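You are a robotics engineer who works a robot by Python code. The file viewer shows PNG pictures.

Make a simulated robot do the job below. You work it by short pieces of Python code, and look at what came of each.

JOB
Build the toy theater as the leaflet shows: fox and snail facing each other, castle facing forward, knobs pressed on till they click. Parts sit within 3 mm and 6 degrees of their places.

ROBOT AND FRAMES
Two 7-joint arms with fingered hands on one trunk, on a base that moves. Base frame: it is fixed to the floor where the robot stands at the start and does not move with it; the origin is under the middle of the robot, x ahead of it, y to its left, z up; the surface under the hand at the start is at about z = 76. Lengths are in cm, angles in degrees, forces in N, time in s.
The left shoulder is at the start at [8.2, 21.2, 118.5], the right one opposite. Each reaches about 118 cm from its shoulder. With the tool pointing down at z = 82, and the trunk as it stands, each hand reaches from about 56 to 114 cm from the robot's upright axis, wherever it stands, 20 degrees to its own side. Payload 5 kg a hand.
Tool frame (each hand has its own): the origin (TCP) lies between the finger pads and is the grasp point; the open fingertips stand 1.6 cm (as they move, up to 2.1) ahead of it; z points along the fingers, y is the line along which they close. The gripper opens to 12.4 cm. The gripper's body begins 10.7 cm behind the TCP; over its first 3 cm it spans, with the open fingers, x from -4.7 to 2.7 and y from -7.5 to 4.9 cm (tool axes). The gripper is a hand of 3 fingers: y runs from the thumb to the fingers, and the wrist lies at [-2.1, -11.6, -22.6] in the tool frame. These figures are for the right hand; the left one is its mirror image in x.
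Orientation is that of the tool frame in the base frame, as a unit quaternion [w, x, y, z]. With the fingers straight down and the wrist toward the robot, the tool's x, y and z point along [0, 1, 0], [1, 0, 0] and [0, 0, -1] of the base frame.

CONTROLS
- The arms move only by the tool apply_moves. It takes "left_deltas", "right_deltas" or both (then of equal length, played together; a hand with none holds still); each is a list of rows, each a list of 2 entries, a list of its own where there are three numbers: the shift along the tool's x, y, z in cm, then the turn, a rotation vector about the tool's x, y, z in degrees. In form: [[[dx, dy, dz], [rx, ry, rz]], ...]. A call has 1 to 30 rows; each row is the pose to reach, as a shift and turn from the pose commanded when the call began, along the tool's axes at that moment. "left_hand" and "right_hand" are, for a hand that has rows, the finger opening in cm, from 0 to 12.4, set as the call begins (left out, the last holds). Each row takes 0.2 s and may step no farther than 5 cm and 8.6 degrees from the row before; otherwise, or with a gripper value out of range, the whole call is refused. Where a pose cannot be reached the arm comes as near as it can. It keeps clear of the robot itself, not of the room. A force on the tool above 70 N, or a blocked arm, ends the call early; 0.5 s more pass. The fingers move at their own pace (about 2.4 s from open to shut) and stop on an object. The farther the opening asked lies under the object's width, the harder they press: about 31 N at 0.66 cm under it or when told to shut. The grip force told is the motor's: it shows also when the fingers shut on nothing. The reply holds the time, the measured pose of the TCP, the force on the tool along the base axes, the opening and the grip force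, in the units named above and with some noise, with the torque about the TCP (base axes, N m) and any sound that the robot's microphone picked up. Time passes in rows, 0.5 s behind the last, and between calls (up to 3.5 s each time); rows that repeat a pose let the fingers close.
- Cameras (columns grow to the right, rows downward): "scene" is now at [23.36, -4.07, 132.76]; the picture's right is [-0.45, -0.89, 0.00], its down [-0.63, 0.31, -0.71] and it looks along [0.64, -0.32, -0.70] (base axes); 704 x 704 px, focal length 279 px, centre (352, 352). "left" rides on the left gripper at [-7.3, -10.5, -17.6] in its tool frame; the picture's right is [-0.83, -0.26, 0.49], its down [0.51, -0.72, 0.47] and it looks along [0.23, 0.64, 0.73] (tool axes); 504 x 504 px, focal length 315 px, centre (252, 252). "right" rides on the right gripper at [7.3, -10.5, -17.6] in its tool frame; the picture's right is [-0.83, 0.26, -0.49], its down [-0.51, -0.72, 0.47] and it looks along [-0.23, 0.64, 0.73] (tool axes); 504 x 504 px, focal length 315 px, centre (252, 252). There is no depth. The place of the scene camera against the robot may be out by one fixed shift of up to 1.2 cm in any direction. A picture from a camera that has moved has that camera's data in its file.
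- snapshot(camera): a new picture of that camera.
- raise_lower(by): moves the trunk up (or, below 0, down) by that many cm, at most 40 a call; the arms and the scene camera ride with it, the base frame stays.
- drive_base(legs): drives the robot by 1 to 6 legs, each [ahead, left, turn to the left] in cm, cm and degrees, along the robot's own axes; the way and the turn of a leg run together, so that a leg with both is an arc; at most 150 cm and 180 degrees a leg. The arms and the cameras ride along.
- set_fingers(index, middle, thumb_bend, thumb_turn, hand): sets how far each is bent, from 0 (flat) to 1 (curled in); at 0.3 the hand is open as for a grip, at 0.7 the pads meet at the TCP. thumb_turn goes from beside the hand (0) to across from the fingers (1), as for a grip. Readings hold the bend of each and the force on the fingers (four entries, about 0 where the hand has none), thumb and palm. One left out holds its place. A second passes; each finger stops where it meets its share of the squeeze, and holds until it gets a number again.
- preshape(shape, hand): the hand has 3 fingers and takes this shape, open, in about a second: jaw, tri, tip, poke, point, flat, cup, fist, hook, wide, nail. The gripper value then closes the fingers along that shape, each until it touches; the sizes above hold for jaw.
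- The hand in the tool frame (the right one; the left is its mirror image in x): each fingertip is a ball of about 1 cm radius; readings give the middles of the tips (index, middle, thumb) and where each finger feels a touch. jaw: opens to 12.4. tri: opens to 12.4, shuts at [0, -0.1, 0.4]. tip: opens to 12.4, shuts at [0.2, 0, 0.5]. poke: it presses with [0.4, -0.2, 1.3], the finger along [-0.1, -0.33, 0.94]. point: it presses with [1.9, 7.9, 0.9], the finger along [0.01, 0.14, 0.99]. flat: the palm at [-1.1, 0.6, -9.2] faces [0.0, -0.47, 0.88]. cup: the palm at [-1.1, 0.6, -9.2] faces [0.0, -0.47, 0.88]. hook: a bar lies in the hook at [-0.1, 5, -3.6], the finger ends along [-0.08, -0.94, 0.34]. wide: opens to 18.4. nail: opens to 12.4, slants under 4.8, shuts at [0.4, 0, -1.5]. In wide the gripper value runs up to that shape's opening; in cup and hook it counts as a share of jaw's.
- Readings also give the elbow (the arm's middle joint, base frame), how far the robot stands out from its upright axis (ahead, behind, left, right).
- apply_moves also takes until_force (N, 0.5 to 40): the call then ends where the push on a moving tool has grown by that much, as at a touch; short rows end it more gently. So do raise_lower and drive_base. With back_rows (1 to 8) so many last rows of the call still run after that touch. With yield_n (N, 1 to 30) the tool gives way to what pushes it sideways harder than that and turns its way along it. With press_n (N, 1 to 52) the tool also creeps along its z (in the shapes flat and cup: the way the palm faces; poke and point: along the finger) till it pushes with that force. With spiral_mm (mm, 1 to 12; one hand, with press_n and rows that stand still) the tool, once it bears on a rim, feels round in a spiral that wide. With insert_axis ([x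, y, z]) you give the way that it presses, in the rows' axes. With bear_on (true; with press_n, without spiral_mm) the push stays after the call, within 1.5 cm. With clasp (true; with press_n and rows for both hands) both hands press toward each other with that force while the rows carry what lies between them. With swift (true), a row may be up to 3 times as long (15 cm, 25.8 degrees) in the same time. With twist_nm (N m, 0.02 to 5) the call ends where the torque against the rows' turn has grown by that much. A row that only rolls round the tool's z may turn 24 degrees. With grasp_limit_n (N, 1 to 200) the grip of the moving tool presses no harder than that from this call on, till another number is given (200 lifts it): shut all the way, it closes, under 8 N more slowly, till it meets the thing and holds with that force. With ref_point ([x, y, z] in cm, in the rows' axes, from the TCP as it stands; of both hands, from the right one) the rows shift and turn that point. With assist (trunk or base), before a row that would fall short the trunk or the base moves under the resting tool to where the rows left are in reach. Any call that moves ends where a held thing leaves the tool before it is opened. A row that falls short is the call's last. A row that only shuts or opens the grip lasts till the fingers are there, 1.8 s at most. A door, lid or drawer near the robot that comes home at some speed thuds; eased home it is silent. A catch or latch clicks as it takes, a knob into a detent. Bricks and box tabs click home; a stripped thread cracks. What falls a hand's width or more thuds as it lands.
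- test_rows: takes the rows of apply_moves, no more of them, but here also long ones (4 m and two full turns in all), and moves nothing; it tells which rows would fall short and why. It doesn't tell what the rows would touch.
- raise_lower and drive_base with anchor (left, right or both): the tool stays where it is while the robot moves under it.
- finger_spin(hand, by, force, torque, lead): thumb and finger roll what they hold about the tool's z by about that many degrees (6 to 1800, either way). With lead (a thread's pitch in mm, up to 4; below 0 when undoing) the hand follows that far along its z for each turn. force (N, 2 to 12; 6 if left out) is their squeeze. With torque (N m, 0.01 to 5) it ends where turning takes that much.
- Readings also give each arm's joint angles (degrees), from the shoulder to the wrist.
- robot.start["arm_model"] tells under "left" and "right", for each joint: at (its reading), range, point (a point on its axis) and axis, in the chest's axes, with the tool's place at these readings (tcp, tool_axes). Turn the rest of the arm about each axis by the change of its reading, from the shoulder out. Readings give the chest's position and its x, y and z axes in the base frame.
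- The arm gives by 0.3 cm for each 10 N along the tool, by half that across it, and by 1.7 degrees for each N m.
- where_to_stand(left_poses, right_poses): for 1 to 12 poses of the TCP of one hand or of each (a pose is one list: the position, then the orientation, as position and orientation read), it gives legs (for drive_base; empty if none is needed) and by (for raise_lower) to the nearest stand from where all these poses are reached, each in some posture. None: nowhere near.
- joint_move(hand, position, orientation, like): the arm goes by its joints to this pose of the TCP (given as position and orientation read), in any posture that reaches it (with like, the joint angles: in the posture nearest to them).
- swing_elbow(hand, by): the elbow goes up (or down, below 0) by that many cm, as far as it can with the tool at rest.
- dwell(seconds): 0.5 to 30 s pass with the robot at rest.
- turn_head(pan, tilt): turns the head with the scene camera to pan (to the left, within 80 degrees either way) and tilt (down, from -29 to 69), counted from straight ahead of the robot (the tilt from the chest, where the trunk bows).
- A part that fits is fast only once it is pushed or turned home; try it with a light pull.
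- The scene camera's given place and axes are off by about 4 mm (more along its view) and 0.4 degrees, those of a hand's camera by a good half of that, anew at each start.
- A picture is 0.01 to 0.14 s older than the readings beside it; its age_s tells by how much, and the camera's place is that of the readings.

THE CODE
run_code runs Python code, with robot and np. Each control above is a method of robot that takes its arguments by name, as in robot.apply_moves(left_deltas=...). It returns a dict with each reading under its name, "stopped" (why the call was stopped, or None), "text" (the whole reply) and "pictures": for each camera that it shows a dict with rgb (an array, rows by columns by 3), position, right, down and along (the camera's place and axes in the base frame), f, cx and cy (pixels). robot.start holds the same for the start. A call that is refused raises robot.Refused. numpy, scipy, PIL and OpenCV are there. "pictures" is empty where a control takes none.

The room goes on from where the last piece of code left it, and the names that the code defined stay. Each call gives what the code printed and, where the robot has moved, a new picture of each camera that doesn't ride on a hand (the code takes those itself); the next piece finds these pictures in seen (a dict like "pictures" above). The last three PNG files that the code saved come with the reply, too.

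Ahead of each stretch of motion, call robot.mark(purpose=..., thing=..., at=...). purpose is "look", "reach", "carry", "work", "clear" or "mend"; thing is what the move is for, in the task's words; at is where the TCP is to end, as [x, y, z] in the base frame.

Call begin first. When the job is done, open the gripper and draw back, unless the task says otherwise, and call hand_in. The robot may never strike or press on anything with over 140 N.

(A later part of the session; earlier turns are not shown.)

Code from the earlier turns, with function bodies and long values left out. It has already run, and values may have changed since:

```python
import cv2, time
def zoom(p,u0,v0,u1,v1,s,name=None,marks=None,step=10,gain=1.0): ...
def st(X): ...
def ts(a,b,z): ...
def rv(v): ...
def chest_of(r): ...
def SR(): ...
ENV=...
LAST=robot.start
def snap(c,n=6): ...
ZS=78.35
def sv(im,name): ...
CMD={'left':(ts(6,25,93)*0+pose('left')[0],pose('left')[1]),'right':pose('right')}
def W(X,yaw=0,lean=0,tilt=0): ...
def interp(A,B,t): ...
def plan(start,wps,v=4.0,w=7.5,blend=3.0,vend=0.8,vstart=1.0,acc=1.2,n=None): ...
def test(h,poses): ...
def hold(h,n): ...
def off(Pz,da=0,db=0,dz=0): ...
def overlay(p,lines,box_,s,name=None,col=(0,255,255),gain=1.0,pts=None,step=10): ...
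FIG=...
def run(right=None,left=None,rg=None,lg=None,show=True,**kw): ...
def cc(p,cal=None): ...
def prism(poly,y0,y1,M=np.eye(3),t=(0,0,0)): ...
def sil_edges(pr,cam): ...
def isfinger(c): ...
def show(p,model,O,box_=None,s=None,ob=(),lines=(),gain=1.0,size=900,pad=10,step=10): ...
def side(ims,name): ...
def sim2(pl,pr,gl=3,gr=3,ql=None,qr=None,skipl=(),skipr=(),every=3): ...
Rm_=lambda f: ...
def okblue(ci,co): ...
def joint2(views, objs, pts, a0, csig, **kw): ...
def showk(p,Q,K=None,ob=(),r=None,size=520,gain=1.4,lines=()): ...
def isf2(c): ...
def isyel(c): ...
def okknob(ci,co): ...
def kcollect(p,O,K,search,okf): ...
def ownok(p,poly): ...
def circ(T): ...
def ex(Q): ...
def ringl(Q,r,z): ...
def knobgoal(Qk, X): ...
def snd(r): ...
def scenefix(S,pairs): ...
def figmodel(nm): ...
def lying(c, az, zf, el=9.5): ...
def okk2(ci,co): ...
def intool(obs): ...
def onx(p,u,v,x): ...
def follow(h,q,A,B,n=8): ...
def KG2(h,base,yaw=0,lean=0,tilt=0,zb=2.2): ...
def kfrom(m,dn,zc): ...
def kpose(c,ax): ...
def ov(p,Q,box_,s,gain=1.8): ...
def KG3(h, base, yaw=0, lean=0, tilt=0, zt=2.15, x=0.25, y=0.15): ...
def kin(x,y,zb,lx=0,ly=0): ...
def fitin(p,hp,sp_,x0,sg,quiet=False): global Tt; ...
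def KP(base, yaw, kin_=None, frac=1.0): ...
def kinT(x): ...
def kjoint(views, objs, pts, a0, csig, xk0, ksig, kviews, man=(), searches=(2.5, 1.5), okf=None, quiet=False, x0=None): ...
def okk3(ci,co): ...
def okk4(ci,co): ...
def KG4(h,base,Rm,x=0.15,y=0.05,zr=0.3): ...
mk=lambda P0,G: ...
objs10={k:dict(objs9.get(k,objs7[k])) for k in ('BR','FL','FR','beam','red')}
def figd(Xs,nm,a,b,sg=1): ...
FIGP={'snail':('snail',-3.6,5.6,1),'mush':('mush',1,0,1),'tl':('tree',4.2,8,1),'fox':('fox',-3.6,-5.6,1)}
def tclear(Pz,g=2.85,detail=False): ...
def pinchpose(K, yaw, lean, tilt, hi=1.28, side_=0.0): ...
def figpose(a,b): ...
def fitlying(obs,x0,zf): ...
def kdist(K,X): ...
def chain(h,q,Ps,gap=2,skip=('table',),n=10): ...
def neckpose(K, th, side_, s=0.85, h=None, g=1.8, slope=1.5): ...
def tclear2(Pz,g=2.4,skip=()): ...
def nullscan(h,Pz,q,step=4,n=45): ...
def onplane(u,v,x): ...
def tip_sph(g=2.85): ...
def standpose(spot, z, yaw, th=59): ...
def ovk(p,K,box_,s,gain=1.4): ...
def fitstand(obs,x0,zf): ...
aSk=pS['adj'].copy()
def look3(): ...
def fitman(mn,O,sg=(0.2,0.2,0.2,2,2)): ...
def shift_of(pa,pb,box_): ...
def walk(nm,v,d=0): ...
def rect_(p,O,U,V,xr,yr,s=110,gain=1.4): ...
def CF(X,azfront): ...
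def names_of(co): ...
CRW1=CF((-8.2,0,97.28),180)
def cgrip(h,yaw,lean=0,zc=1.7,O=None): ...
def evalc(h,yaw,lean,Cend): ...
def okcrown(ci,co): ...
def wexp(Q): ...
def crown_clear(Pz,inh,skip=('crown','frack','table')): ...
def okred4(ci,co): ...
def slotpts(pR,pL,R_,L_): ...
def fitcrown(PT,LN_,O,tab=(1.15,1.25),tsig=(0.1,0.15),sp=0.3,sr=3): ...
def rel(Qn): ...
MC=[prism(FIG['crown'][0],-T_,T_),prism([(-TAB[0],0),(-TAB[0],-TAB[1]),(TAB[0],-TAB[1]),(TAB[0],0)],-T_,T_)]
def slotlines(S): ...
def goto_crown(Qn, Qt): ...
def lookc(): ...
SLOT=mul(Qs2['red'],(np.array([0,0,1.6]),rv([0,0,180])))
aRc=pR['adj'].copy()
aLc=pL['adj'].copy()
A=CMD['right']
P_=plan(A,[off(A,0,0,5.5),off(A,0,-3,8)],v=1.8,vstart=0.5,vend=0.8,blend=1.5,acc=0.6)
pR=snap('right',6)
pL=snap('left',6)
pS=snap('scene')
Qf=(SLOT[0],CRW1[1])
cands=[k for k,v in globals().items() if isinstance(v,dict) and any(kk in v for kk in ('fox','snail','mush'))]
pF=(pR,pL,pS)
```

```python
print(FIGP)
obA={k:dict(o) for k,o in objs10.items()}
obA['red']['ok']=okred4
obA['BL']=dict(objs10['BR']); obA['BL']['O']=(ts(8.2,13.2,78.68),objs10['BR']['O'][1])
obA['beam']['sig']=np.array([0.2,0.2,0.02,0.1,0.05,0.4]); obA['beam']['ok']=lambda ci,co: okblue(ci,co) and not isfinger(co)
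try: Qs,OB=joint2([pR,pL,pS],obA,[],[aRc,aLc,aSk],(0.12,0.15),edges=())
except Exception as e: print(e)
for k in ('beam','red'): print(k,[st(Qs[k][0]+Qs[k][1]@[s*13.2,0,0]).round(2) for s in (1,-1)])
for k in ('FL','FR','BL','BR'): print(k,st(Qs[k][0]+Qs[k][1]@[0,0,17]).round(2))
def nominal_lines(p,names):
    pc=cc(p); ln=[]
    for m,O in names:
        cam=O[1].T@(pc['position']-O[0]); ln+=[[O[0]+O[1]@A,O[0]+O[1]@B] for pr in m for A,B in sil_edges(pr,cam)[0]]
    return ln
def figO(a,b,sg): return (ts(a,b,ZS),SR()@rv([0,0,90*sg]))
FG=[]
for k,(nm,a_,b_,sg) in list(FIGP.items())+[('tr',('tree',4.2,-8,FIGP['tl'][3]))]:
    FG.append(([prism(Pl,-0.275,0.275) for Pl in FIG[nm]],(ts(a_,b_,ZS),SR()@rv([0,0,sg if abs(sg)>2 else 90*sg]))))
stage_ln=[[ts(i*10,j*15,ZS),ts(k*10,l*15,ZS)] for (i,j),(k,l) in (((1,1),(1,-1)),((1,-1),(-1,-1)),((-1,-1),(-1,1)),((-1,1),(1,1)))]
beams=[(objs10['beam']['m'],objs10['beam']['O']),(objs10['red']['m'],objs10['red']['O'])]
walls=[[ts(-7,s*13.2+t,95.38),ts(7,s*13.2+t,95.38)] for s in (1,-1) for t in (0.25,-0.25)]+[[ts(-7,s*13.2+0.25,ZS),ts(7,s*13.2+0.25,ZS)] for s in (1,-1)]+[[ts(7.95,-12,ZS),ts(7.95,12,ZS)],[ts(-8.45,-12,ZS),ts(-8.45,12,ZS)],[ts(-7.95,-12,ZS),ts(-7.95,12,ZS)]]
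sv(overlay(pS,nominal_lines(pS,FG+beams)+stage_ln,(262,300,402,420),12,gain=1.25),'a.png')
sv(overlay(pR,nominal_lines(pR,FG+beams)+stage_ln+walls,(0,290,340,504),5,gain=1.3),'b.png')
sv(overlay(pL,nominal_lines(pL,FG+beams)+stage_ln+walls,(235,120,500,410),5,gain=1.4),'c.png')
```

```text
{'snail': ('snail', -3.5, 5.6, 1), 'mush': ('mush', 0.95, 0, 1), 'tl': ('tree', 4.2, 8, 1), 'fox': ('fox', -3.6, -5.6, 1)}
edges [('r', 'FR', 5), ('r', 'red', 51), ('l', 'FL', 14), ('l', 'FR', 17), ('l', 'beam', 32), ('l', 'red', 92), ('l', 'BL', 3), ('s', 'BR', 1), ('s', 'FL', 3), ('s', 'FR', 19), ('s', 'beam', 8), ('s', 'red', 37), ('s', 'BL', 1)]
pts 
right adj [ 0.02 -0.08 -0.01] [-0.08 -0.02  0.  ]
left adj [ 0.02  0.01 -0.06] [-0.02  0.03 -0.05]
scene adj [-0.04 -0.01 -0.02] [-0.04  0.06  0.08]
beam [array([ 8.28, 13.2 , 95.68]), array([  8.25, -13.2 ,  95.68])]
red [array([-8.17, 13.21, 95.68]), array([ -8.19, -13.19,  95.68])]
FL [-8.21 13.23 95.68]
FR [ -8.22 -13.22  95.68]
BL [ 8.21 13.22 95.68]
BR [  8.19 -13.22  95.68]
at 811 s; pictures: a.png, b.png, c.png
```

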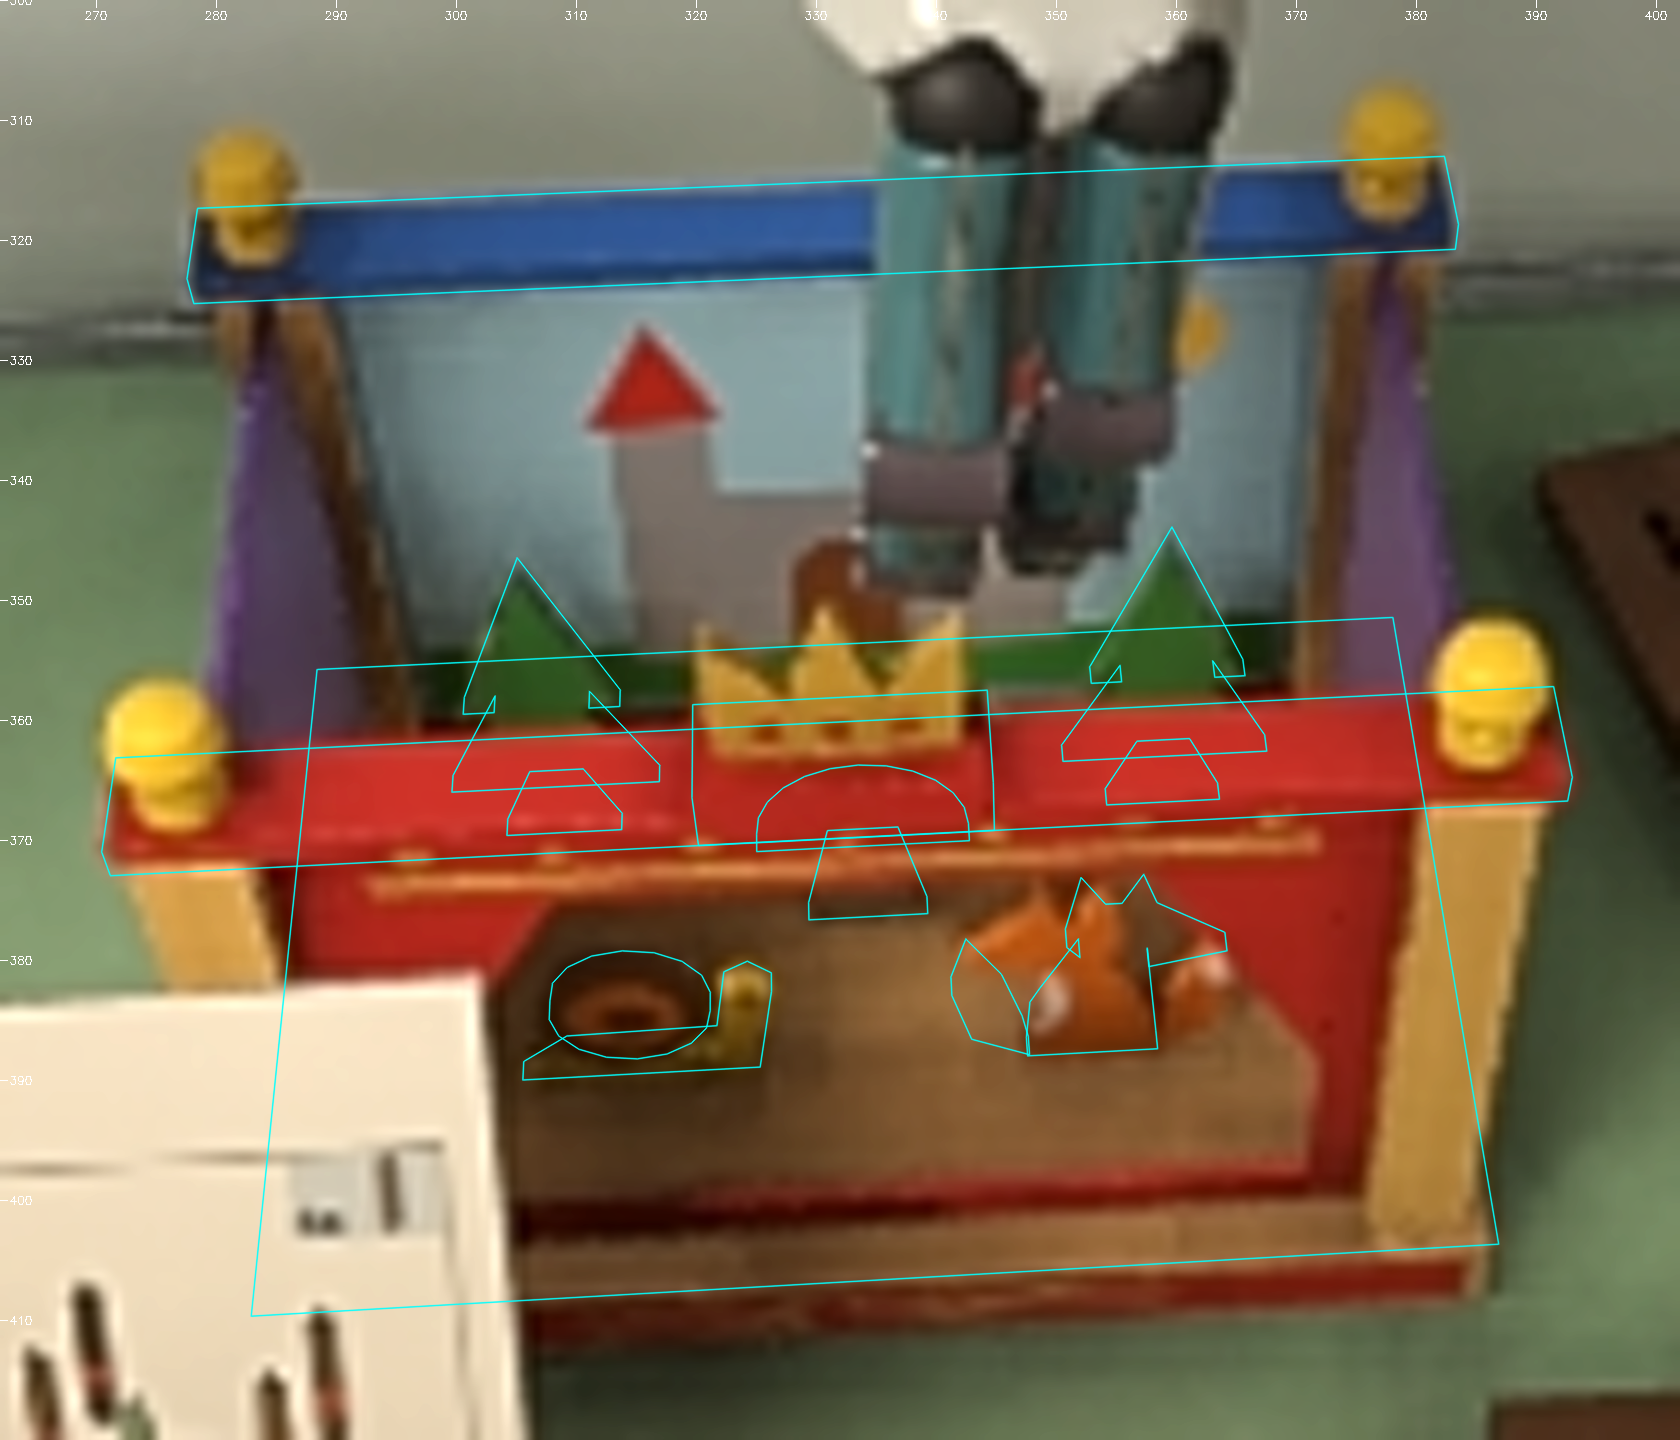

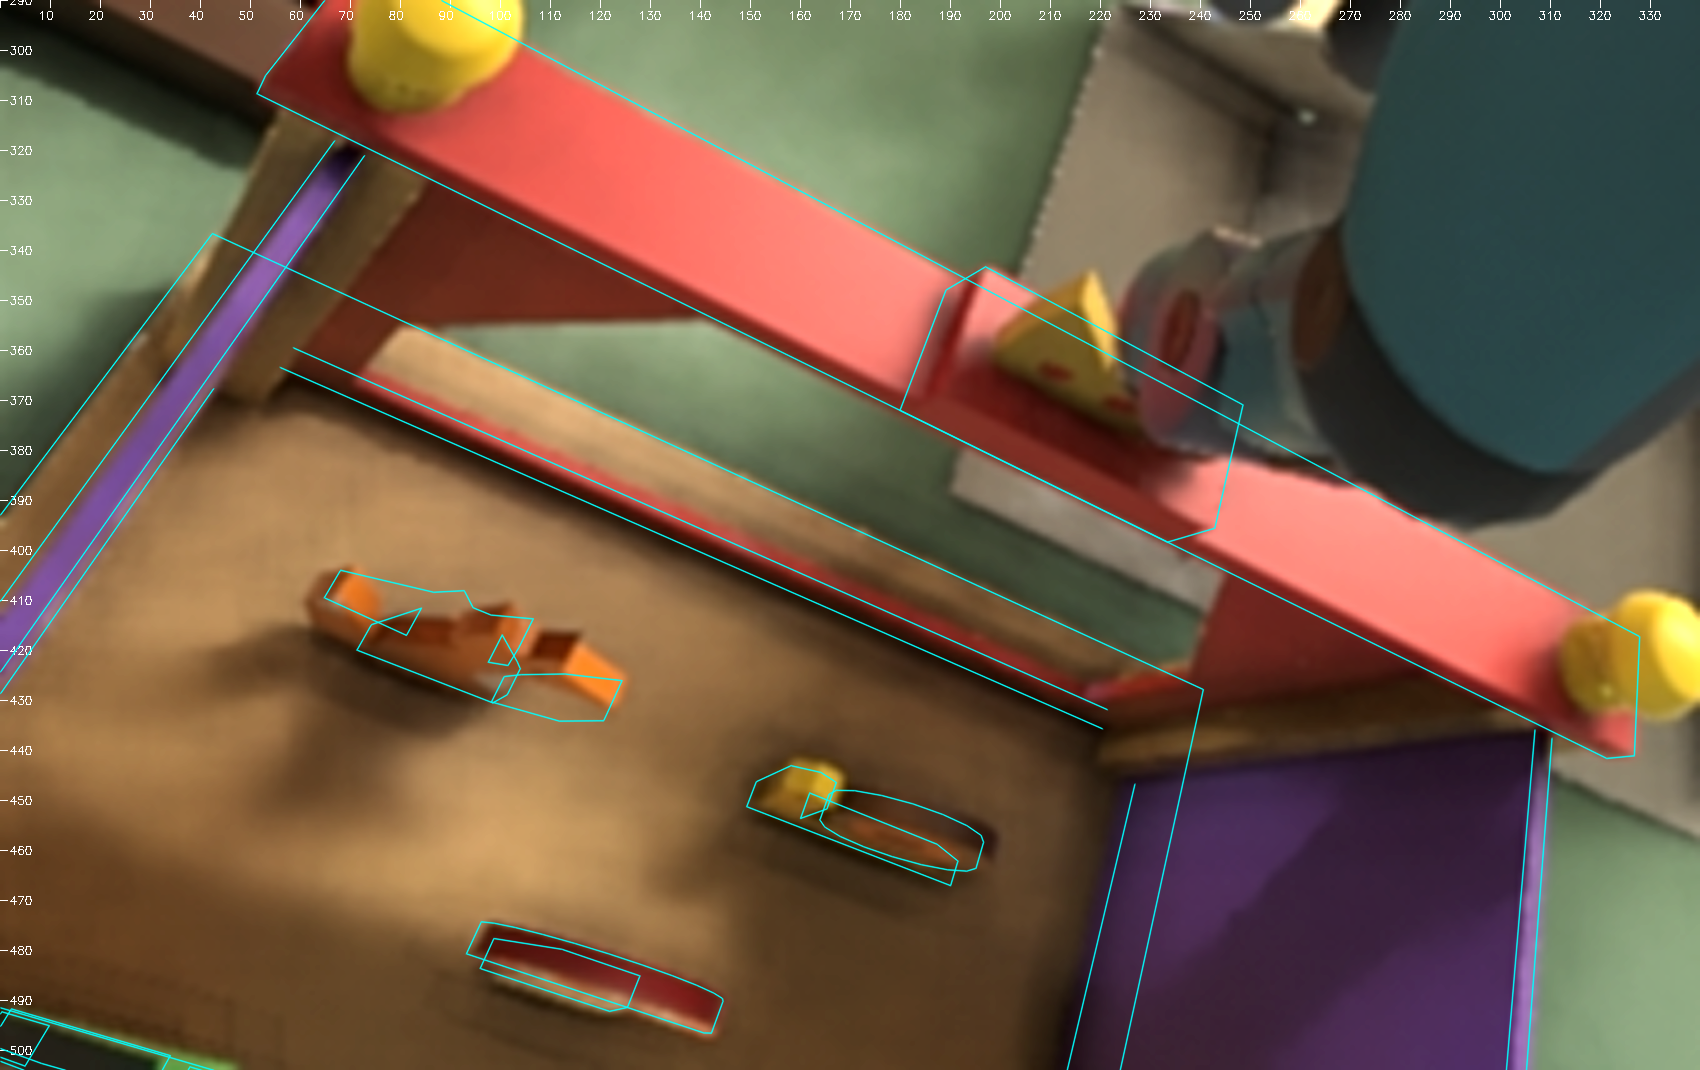

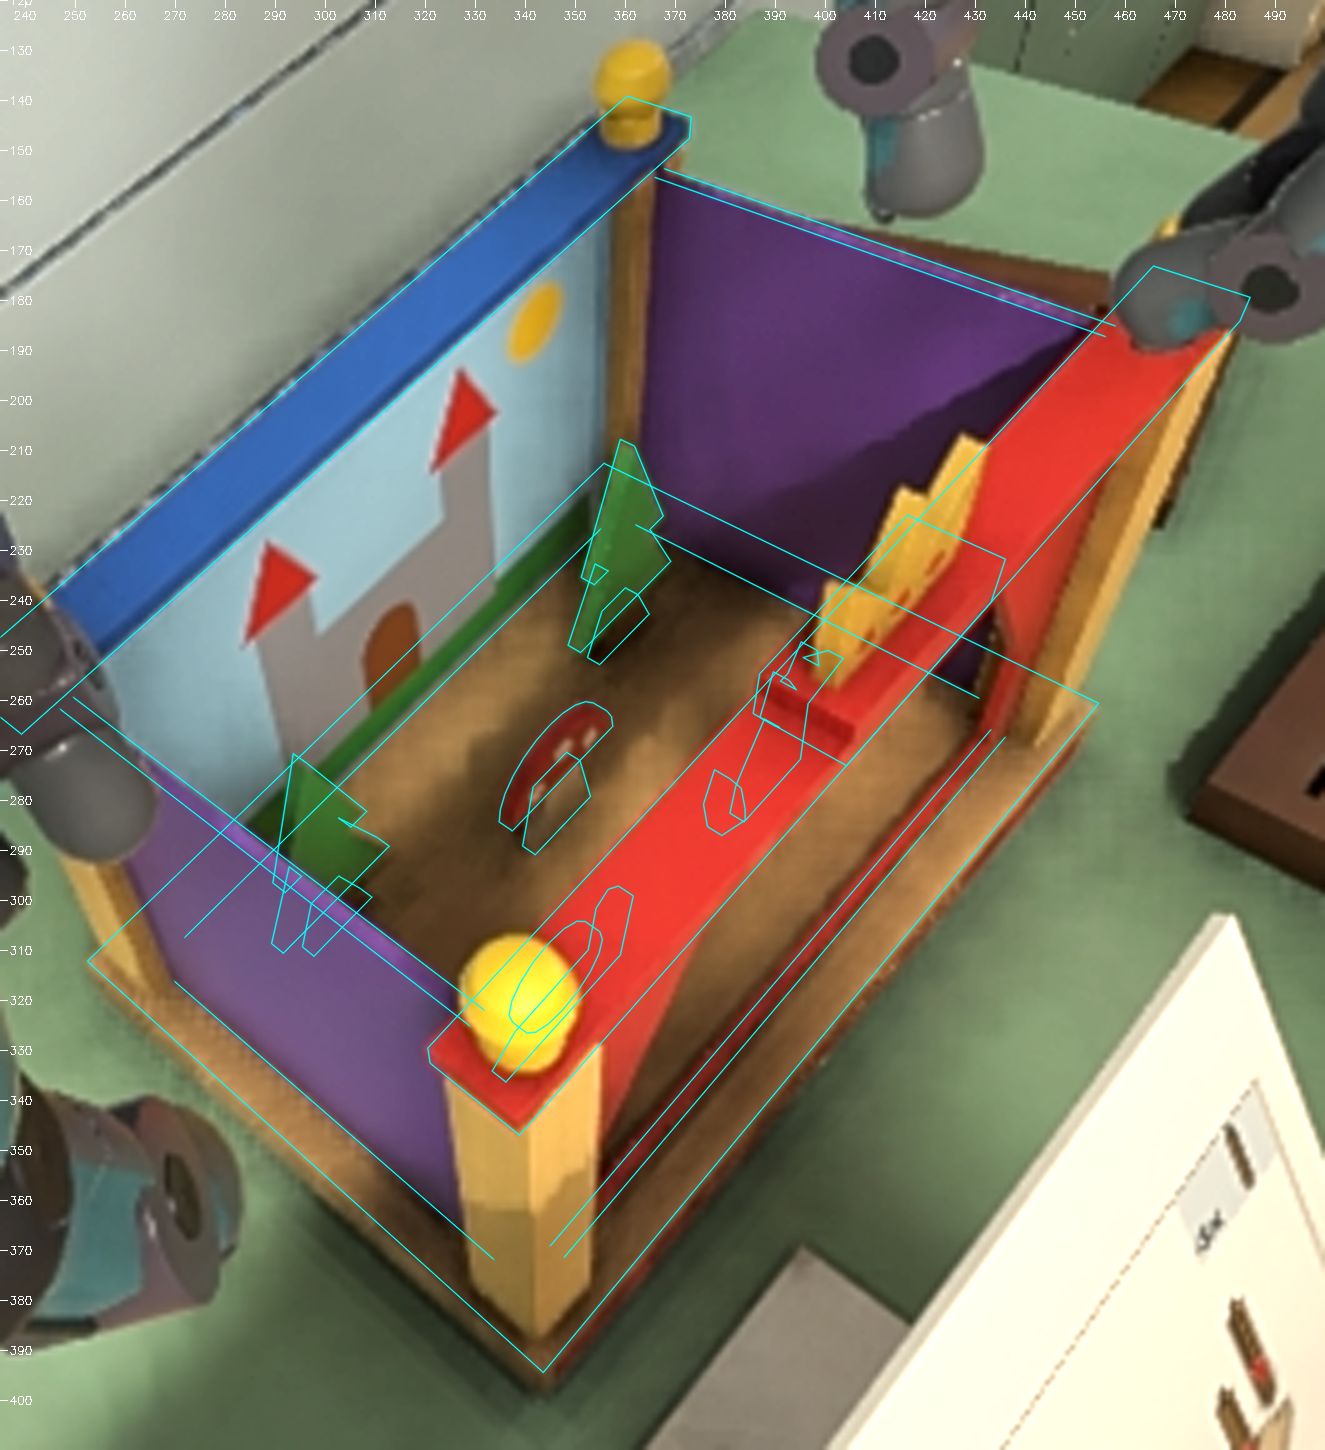

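```python
ENV['crown']=(np.array([-8.2,0,99.4]),np.array([0.3,2.6,2.1]),np.eye(3))
A=CMD['right']; AL=CMD['left']; ch=chest_of(LAST)
Rend=W((-15,-33,109),125,-6); Lend=off(AL,0,11,2)
PR_=plan(A,[(ts(-10,-14,110),interp(A,Rend,0.35)[1]),Rend],v=3.2,blend=5,vstart=1.0,vend=0.8,acc=0.9)
PL_=plan(AL,[Lend],v=1.2,vstart=0.5,vend=0.4,acc=0.3,n=len(PR_))
sim2(PL_,PR_,gl=7,gr=7,every=2)
test('right',PR_); test('left',PL_)
```

```text
0 L [ -7.  21. 110.] [ 125.   70. -121.  121.  -90.   37. -152.] (7.7, 'leaflet') R [ -8.  -4. 108.] [ 100.   30.  -92.   91.  126.  -99. -115.] (5.8, 'crown') hh 20.8
2 L [ -7.  23. 110.] [ 125.   72. -121.  121.  -88.   38. -156.] (7.9, 'leaflet') R [ -9.  -9. 109.] [ 101.   37.  -92.   96.  127.  -96. -110.] (8.0, 'kFR') hh 26.8
4 L [ -7.  25. 110.] [ 126.   74. -121.  120.  -85.   39. -160.] (8.2, 'leaflet') R [-10. -15. 110.] [ 101.   46.  -92.  101.  127.  -92. -105.] (8.8, 'kFR') hh 33.7
6 L [ -7.  27. 111.] [ 126.   76. -121.  119.  -82.   40. -164.] (8.6, 'leaflet') R [-12. -21. 110.] [ 101.   55.  -92.  105.  127.  -88. -101.] (10.6, 'kFR') hh 40.6
8 L [ -7.  29. 111.] [ 126.   78. -120.  117.  -79.   42. -168.] (8.9, 'leaflet') R [-13. -26. 109.] [101.  64. -92. 108. 126. -85. -97.] (12.8, 'kFR') hh 47.5
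10 L [ -7.  31. 111.] [ 127.   79. -120.  116.  -78.   43. -170.] (9.1, 'leaflet') R [-14. -31. 109.] [101.  70. -92. 110. 126. -82. -95.] (15.4, 'kFR') hh 52.7
12 L [ -7.  32. 112.] [ 106.   81.  -97.  116.  -80.   47. -171.] (9.3, 'leaflet') R [-15. -33. 109.] [101.  73. -92. 111. 125. -81. -94.] (17.1, 'kFR') hh 55.8
rows 13 min hh 20.8 L (7.7, 'leaflet') R (5.8, 'crown') err 0.01
test: every row is in reach
test: every row is in reach
at 811 s; pictures: scene
```

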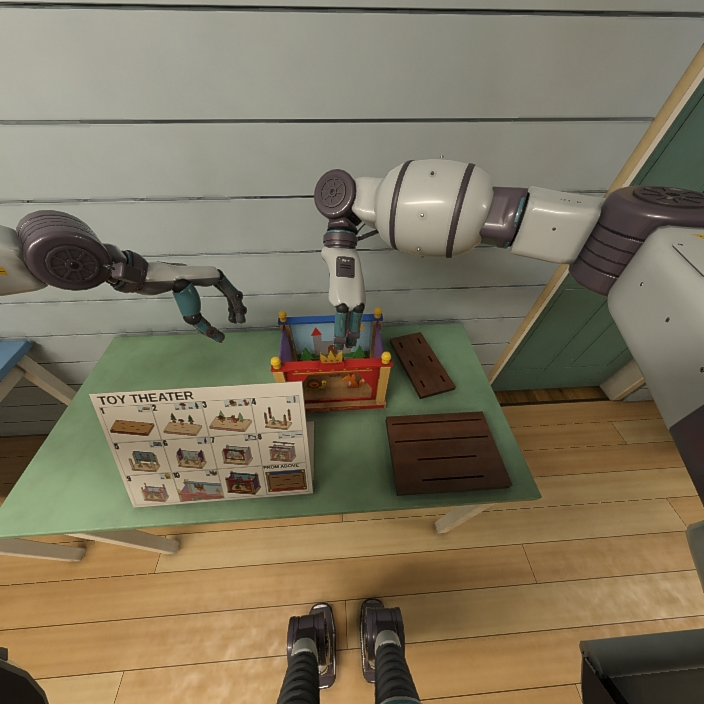

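```python
Lend=off(AL,0,7,3); PL_=plan(AL,[Lend],v=1.0,vstart=0.4,vend=0.3,acc=0.25,n=len(PR_))
sim2(PL_,PR_,gl=7,gr=7,every=0)
robot.mark(purpose='clear',thing='toy theater',at=[float(x) for x in Rend[0]])
r=run(right=PR_,left=PL_,rg=7,lg=7)
pR=snap('right',6); pL=snap('left',6); pS=snap('scene'); pS['adj']=aSk.copy()
sv(zoom(pS,255,295,410,425,11,gain=1.2,step=20),'a.png')
side([cv2.resize(p['rgb'],None,fx=1.9,fy=1.9,interpolation=cv2.INTER_CUBIC) for p in (pR,pL)],'b.png')
print(shift_of(pF[2],pS,(268,305,330,375)),shift_of(pF[2],pS,(318,348,346,366)),shift_of(pF[2],pS,(370,305,395,410)))
```

```text
rows 13 min hh 20.6 L (7.7, 'leaflet') R (5.8, 'crown') err 0.01
right at [-15.03 -33.1  109.08] err [-0.03 -0.1   0.08] rot [ 0.07 -0.01 -0.07]
left at [ -7.15  27.92 112.61] err [ 0.06 -0.02 -0.06] rot [ 0.03 -0.11  0.13]
t 814.2 stopped: None
  right F [-0.07  0.6   0.1 ] T [-0.01  0.03  0.01] gap 6.79 grip 0.1 [0.0, 0.1, 0.0, 0.1, 0.1, 0.0] tips [[0.91, 4.42, 0.53], [-1.48, 4.38, 0.56], [0.05, -4.6, 0.38]] touch None
     q [99.4, 73.8, -90.1, 110.8, 125.2, -81.4, -93.8] [(17.5, 'kFR'), (30.4, 'wall')]
  left F [ 0.08  0.44 -1.  ] T [-0.02  0.   -0.01] gap 6.73 grip 0.2 [0.1, 0.1, 0.0, 0.0, 0.0, 0.1] tips [[-0.91, 4.36, 0.49], [1.56, 4.4, 0.49], [-0.07, -4.58, 0.4]] touch None
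     q [126.2, 76.7, -118.1, 118.7, -80.9, 42.8, -164.1] [(10.3, 'leaflet'), (26.7, 'leaflet')]
(array([-0.01,  0.01]), 0.977) (array([-0.03,  0.01]), 0.947) (array([0.03, 0.05]), 0.962)
at 814 s; pictures: scene, a.png, b.png
```

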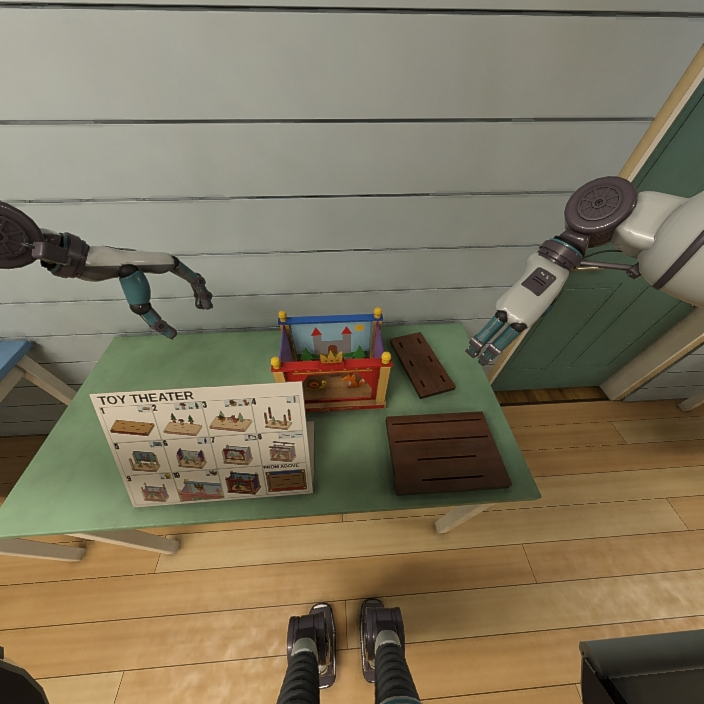

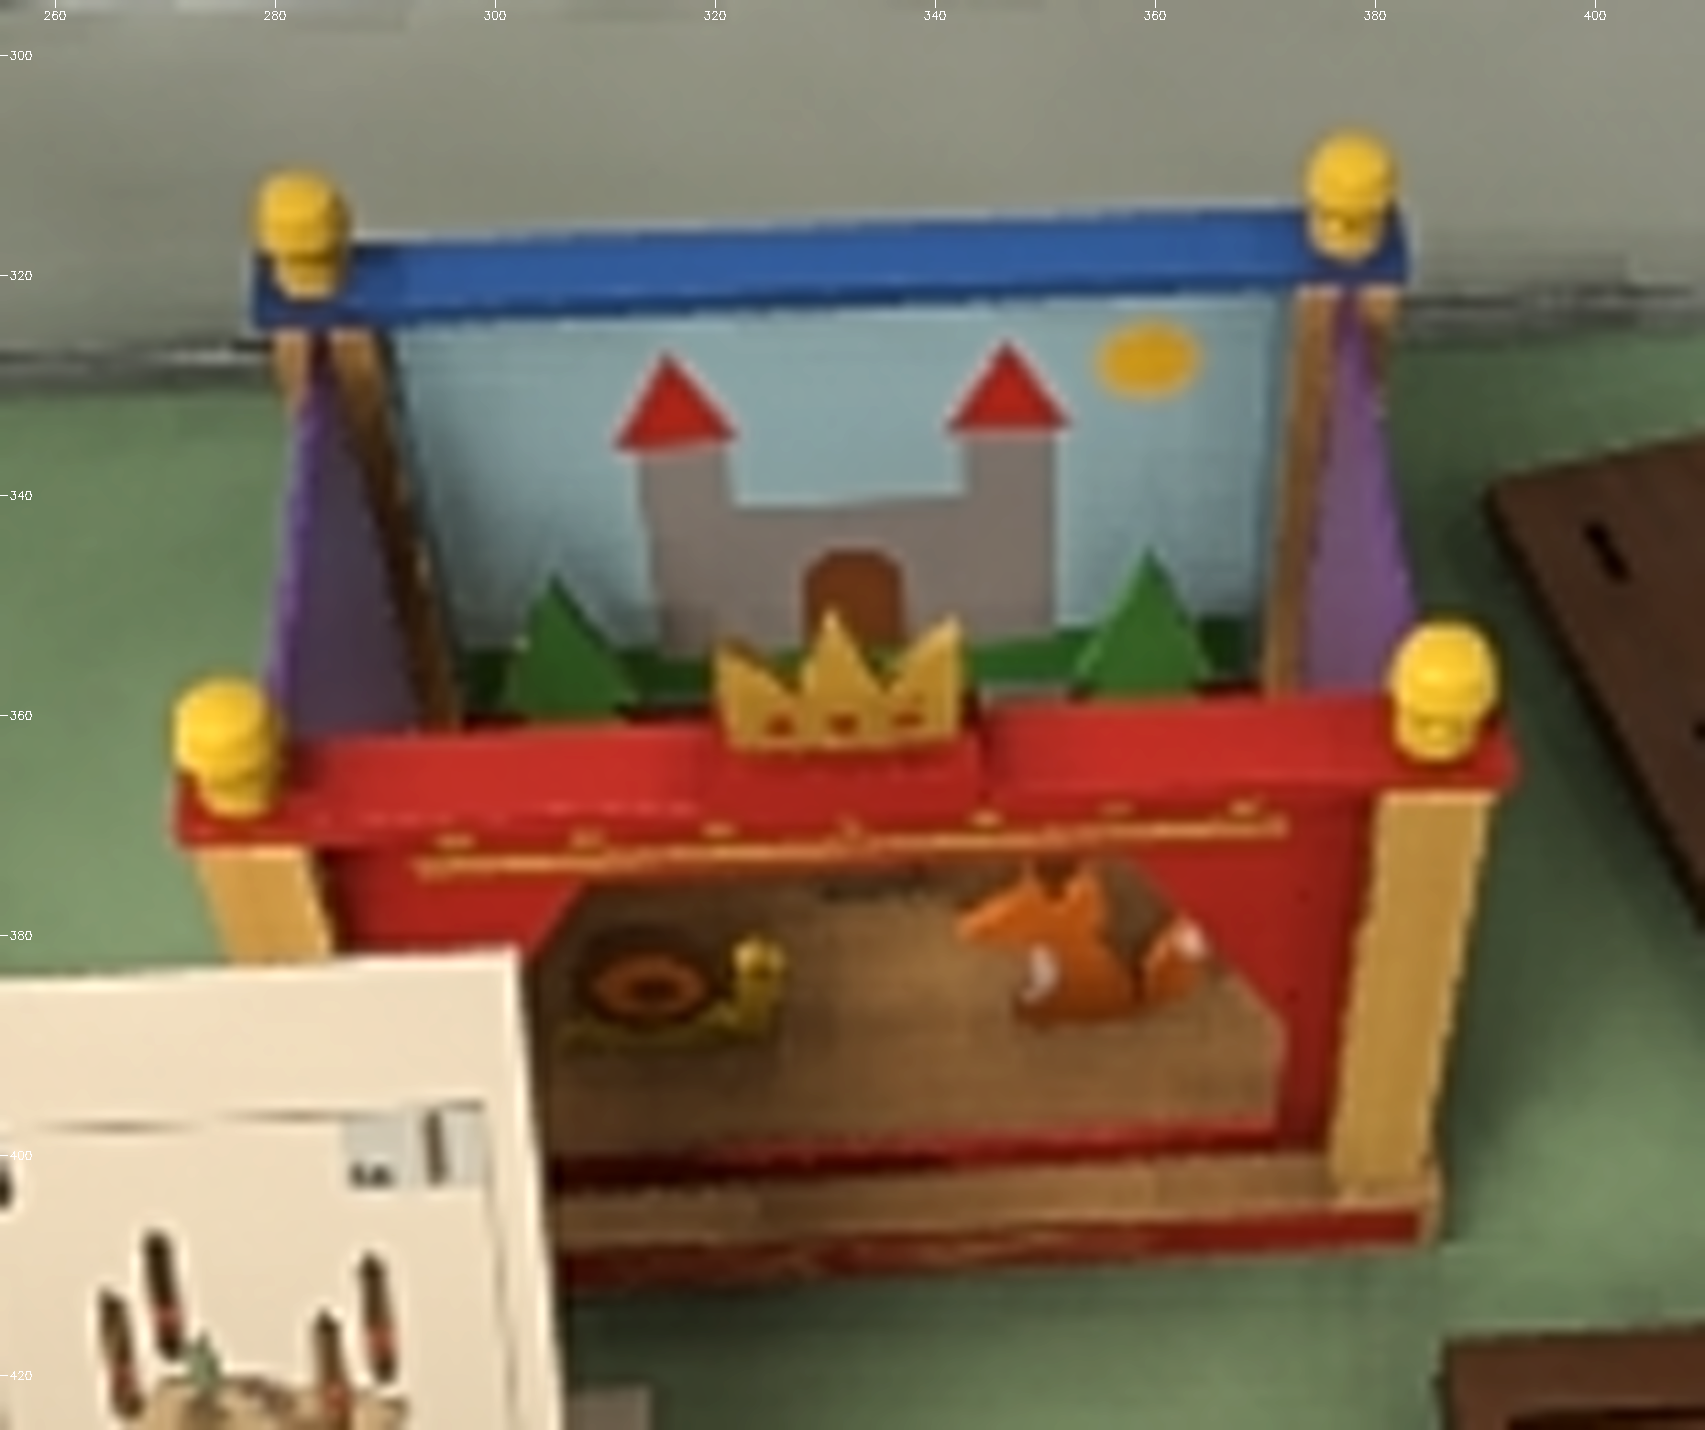

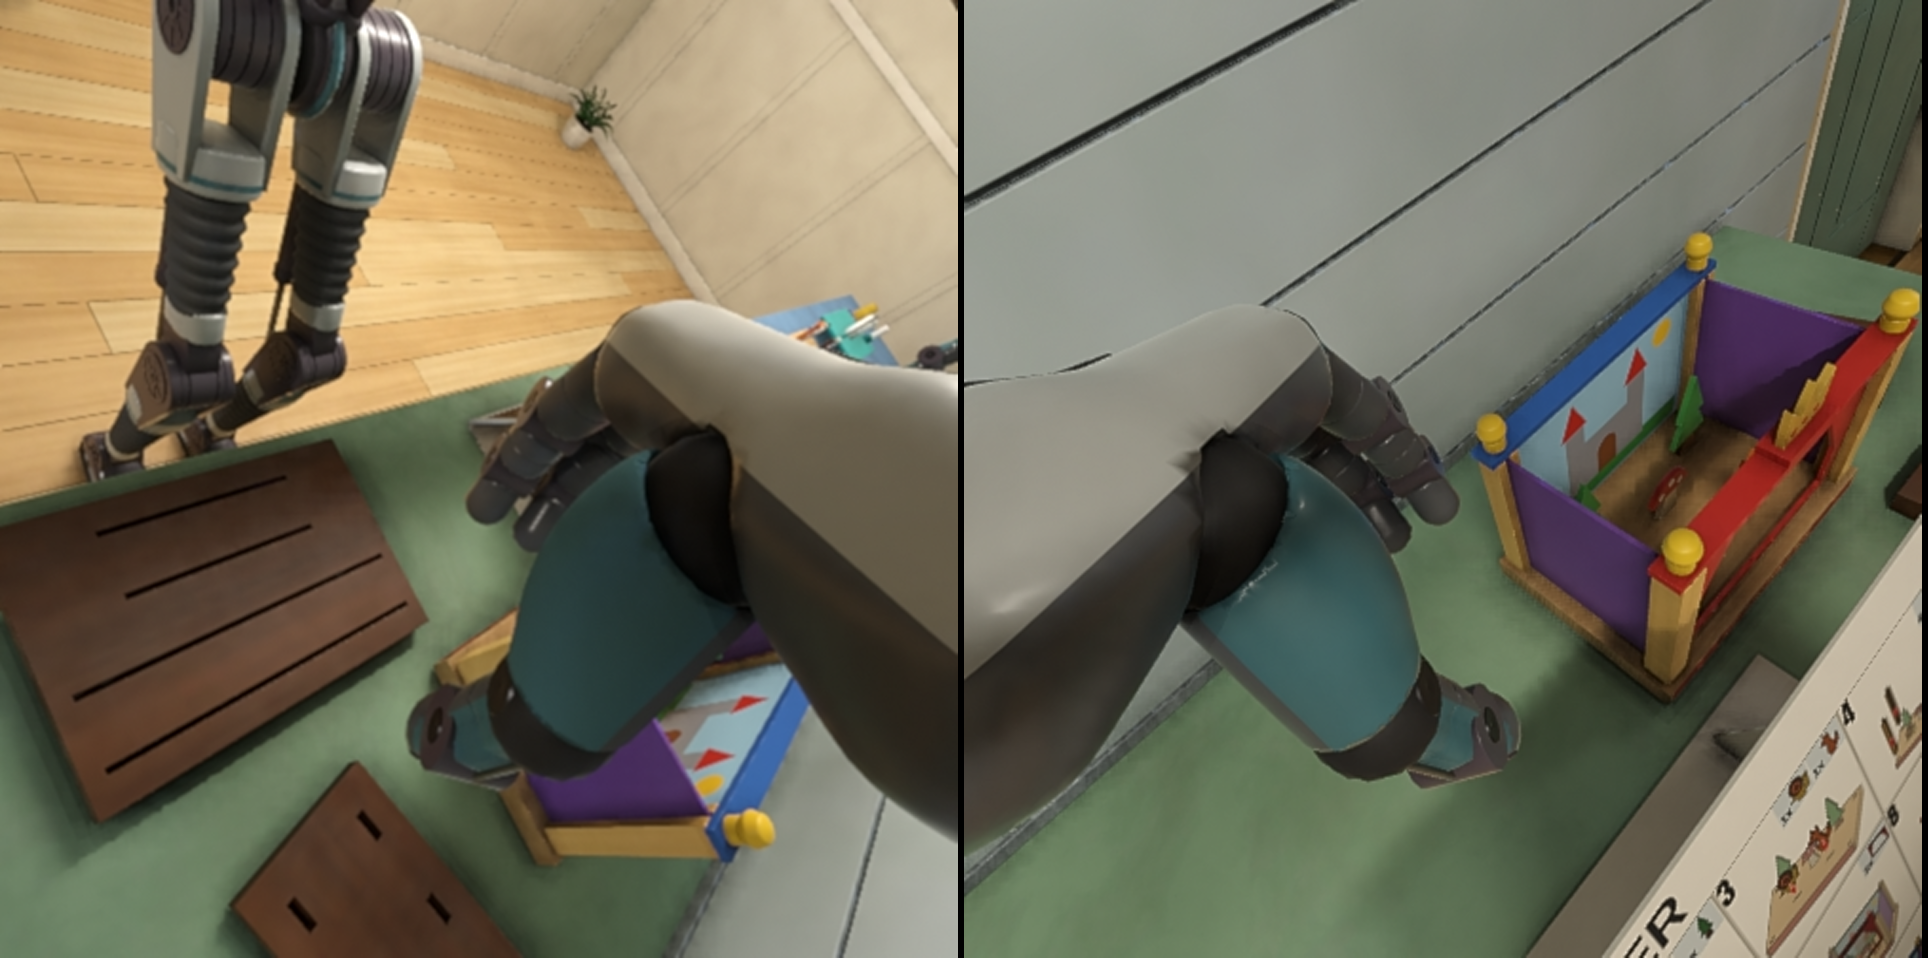

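Request:
hand_in()

```text
Handed in.
```

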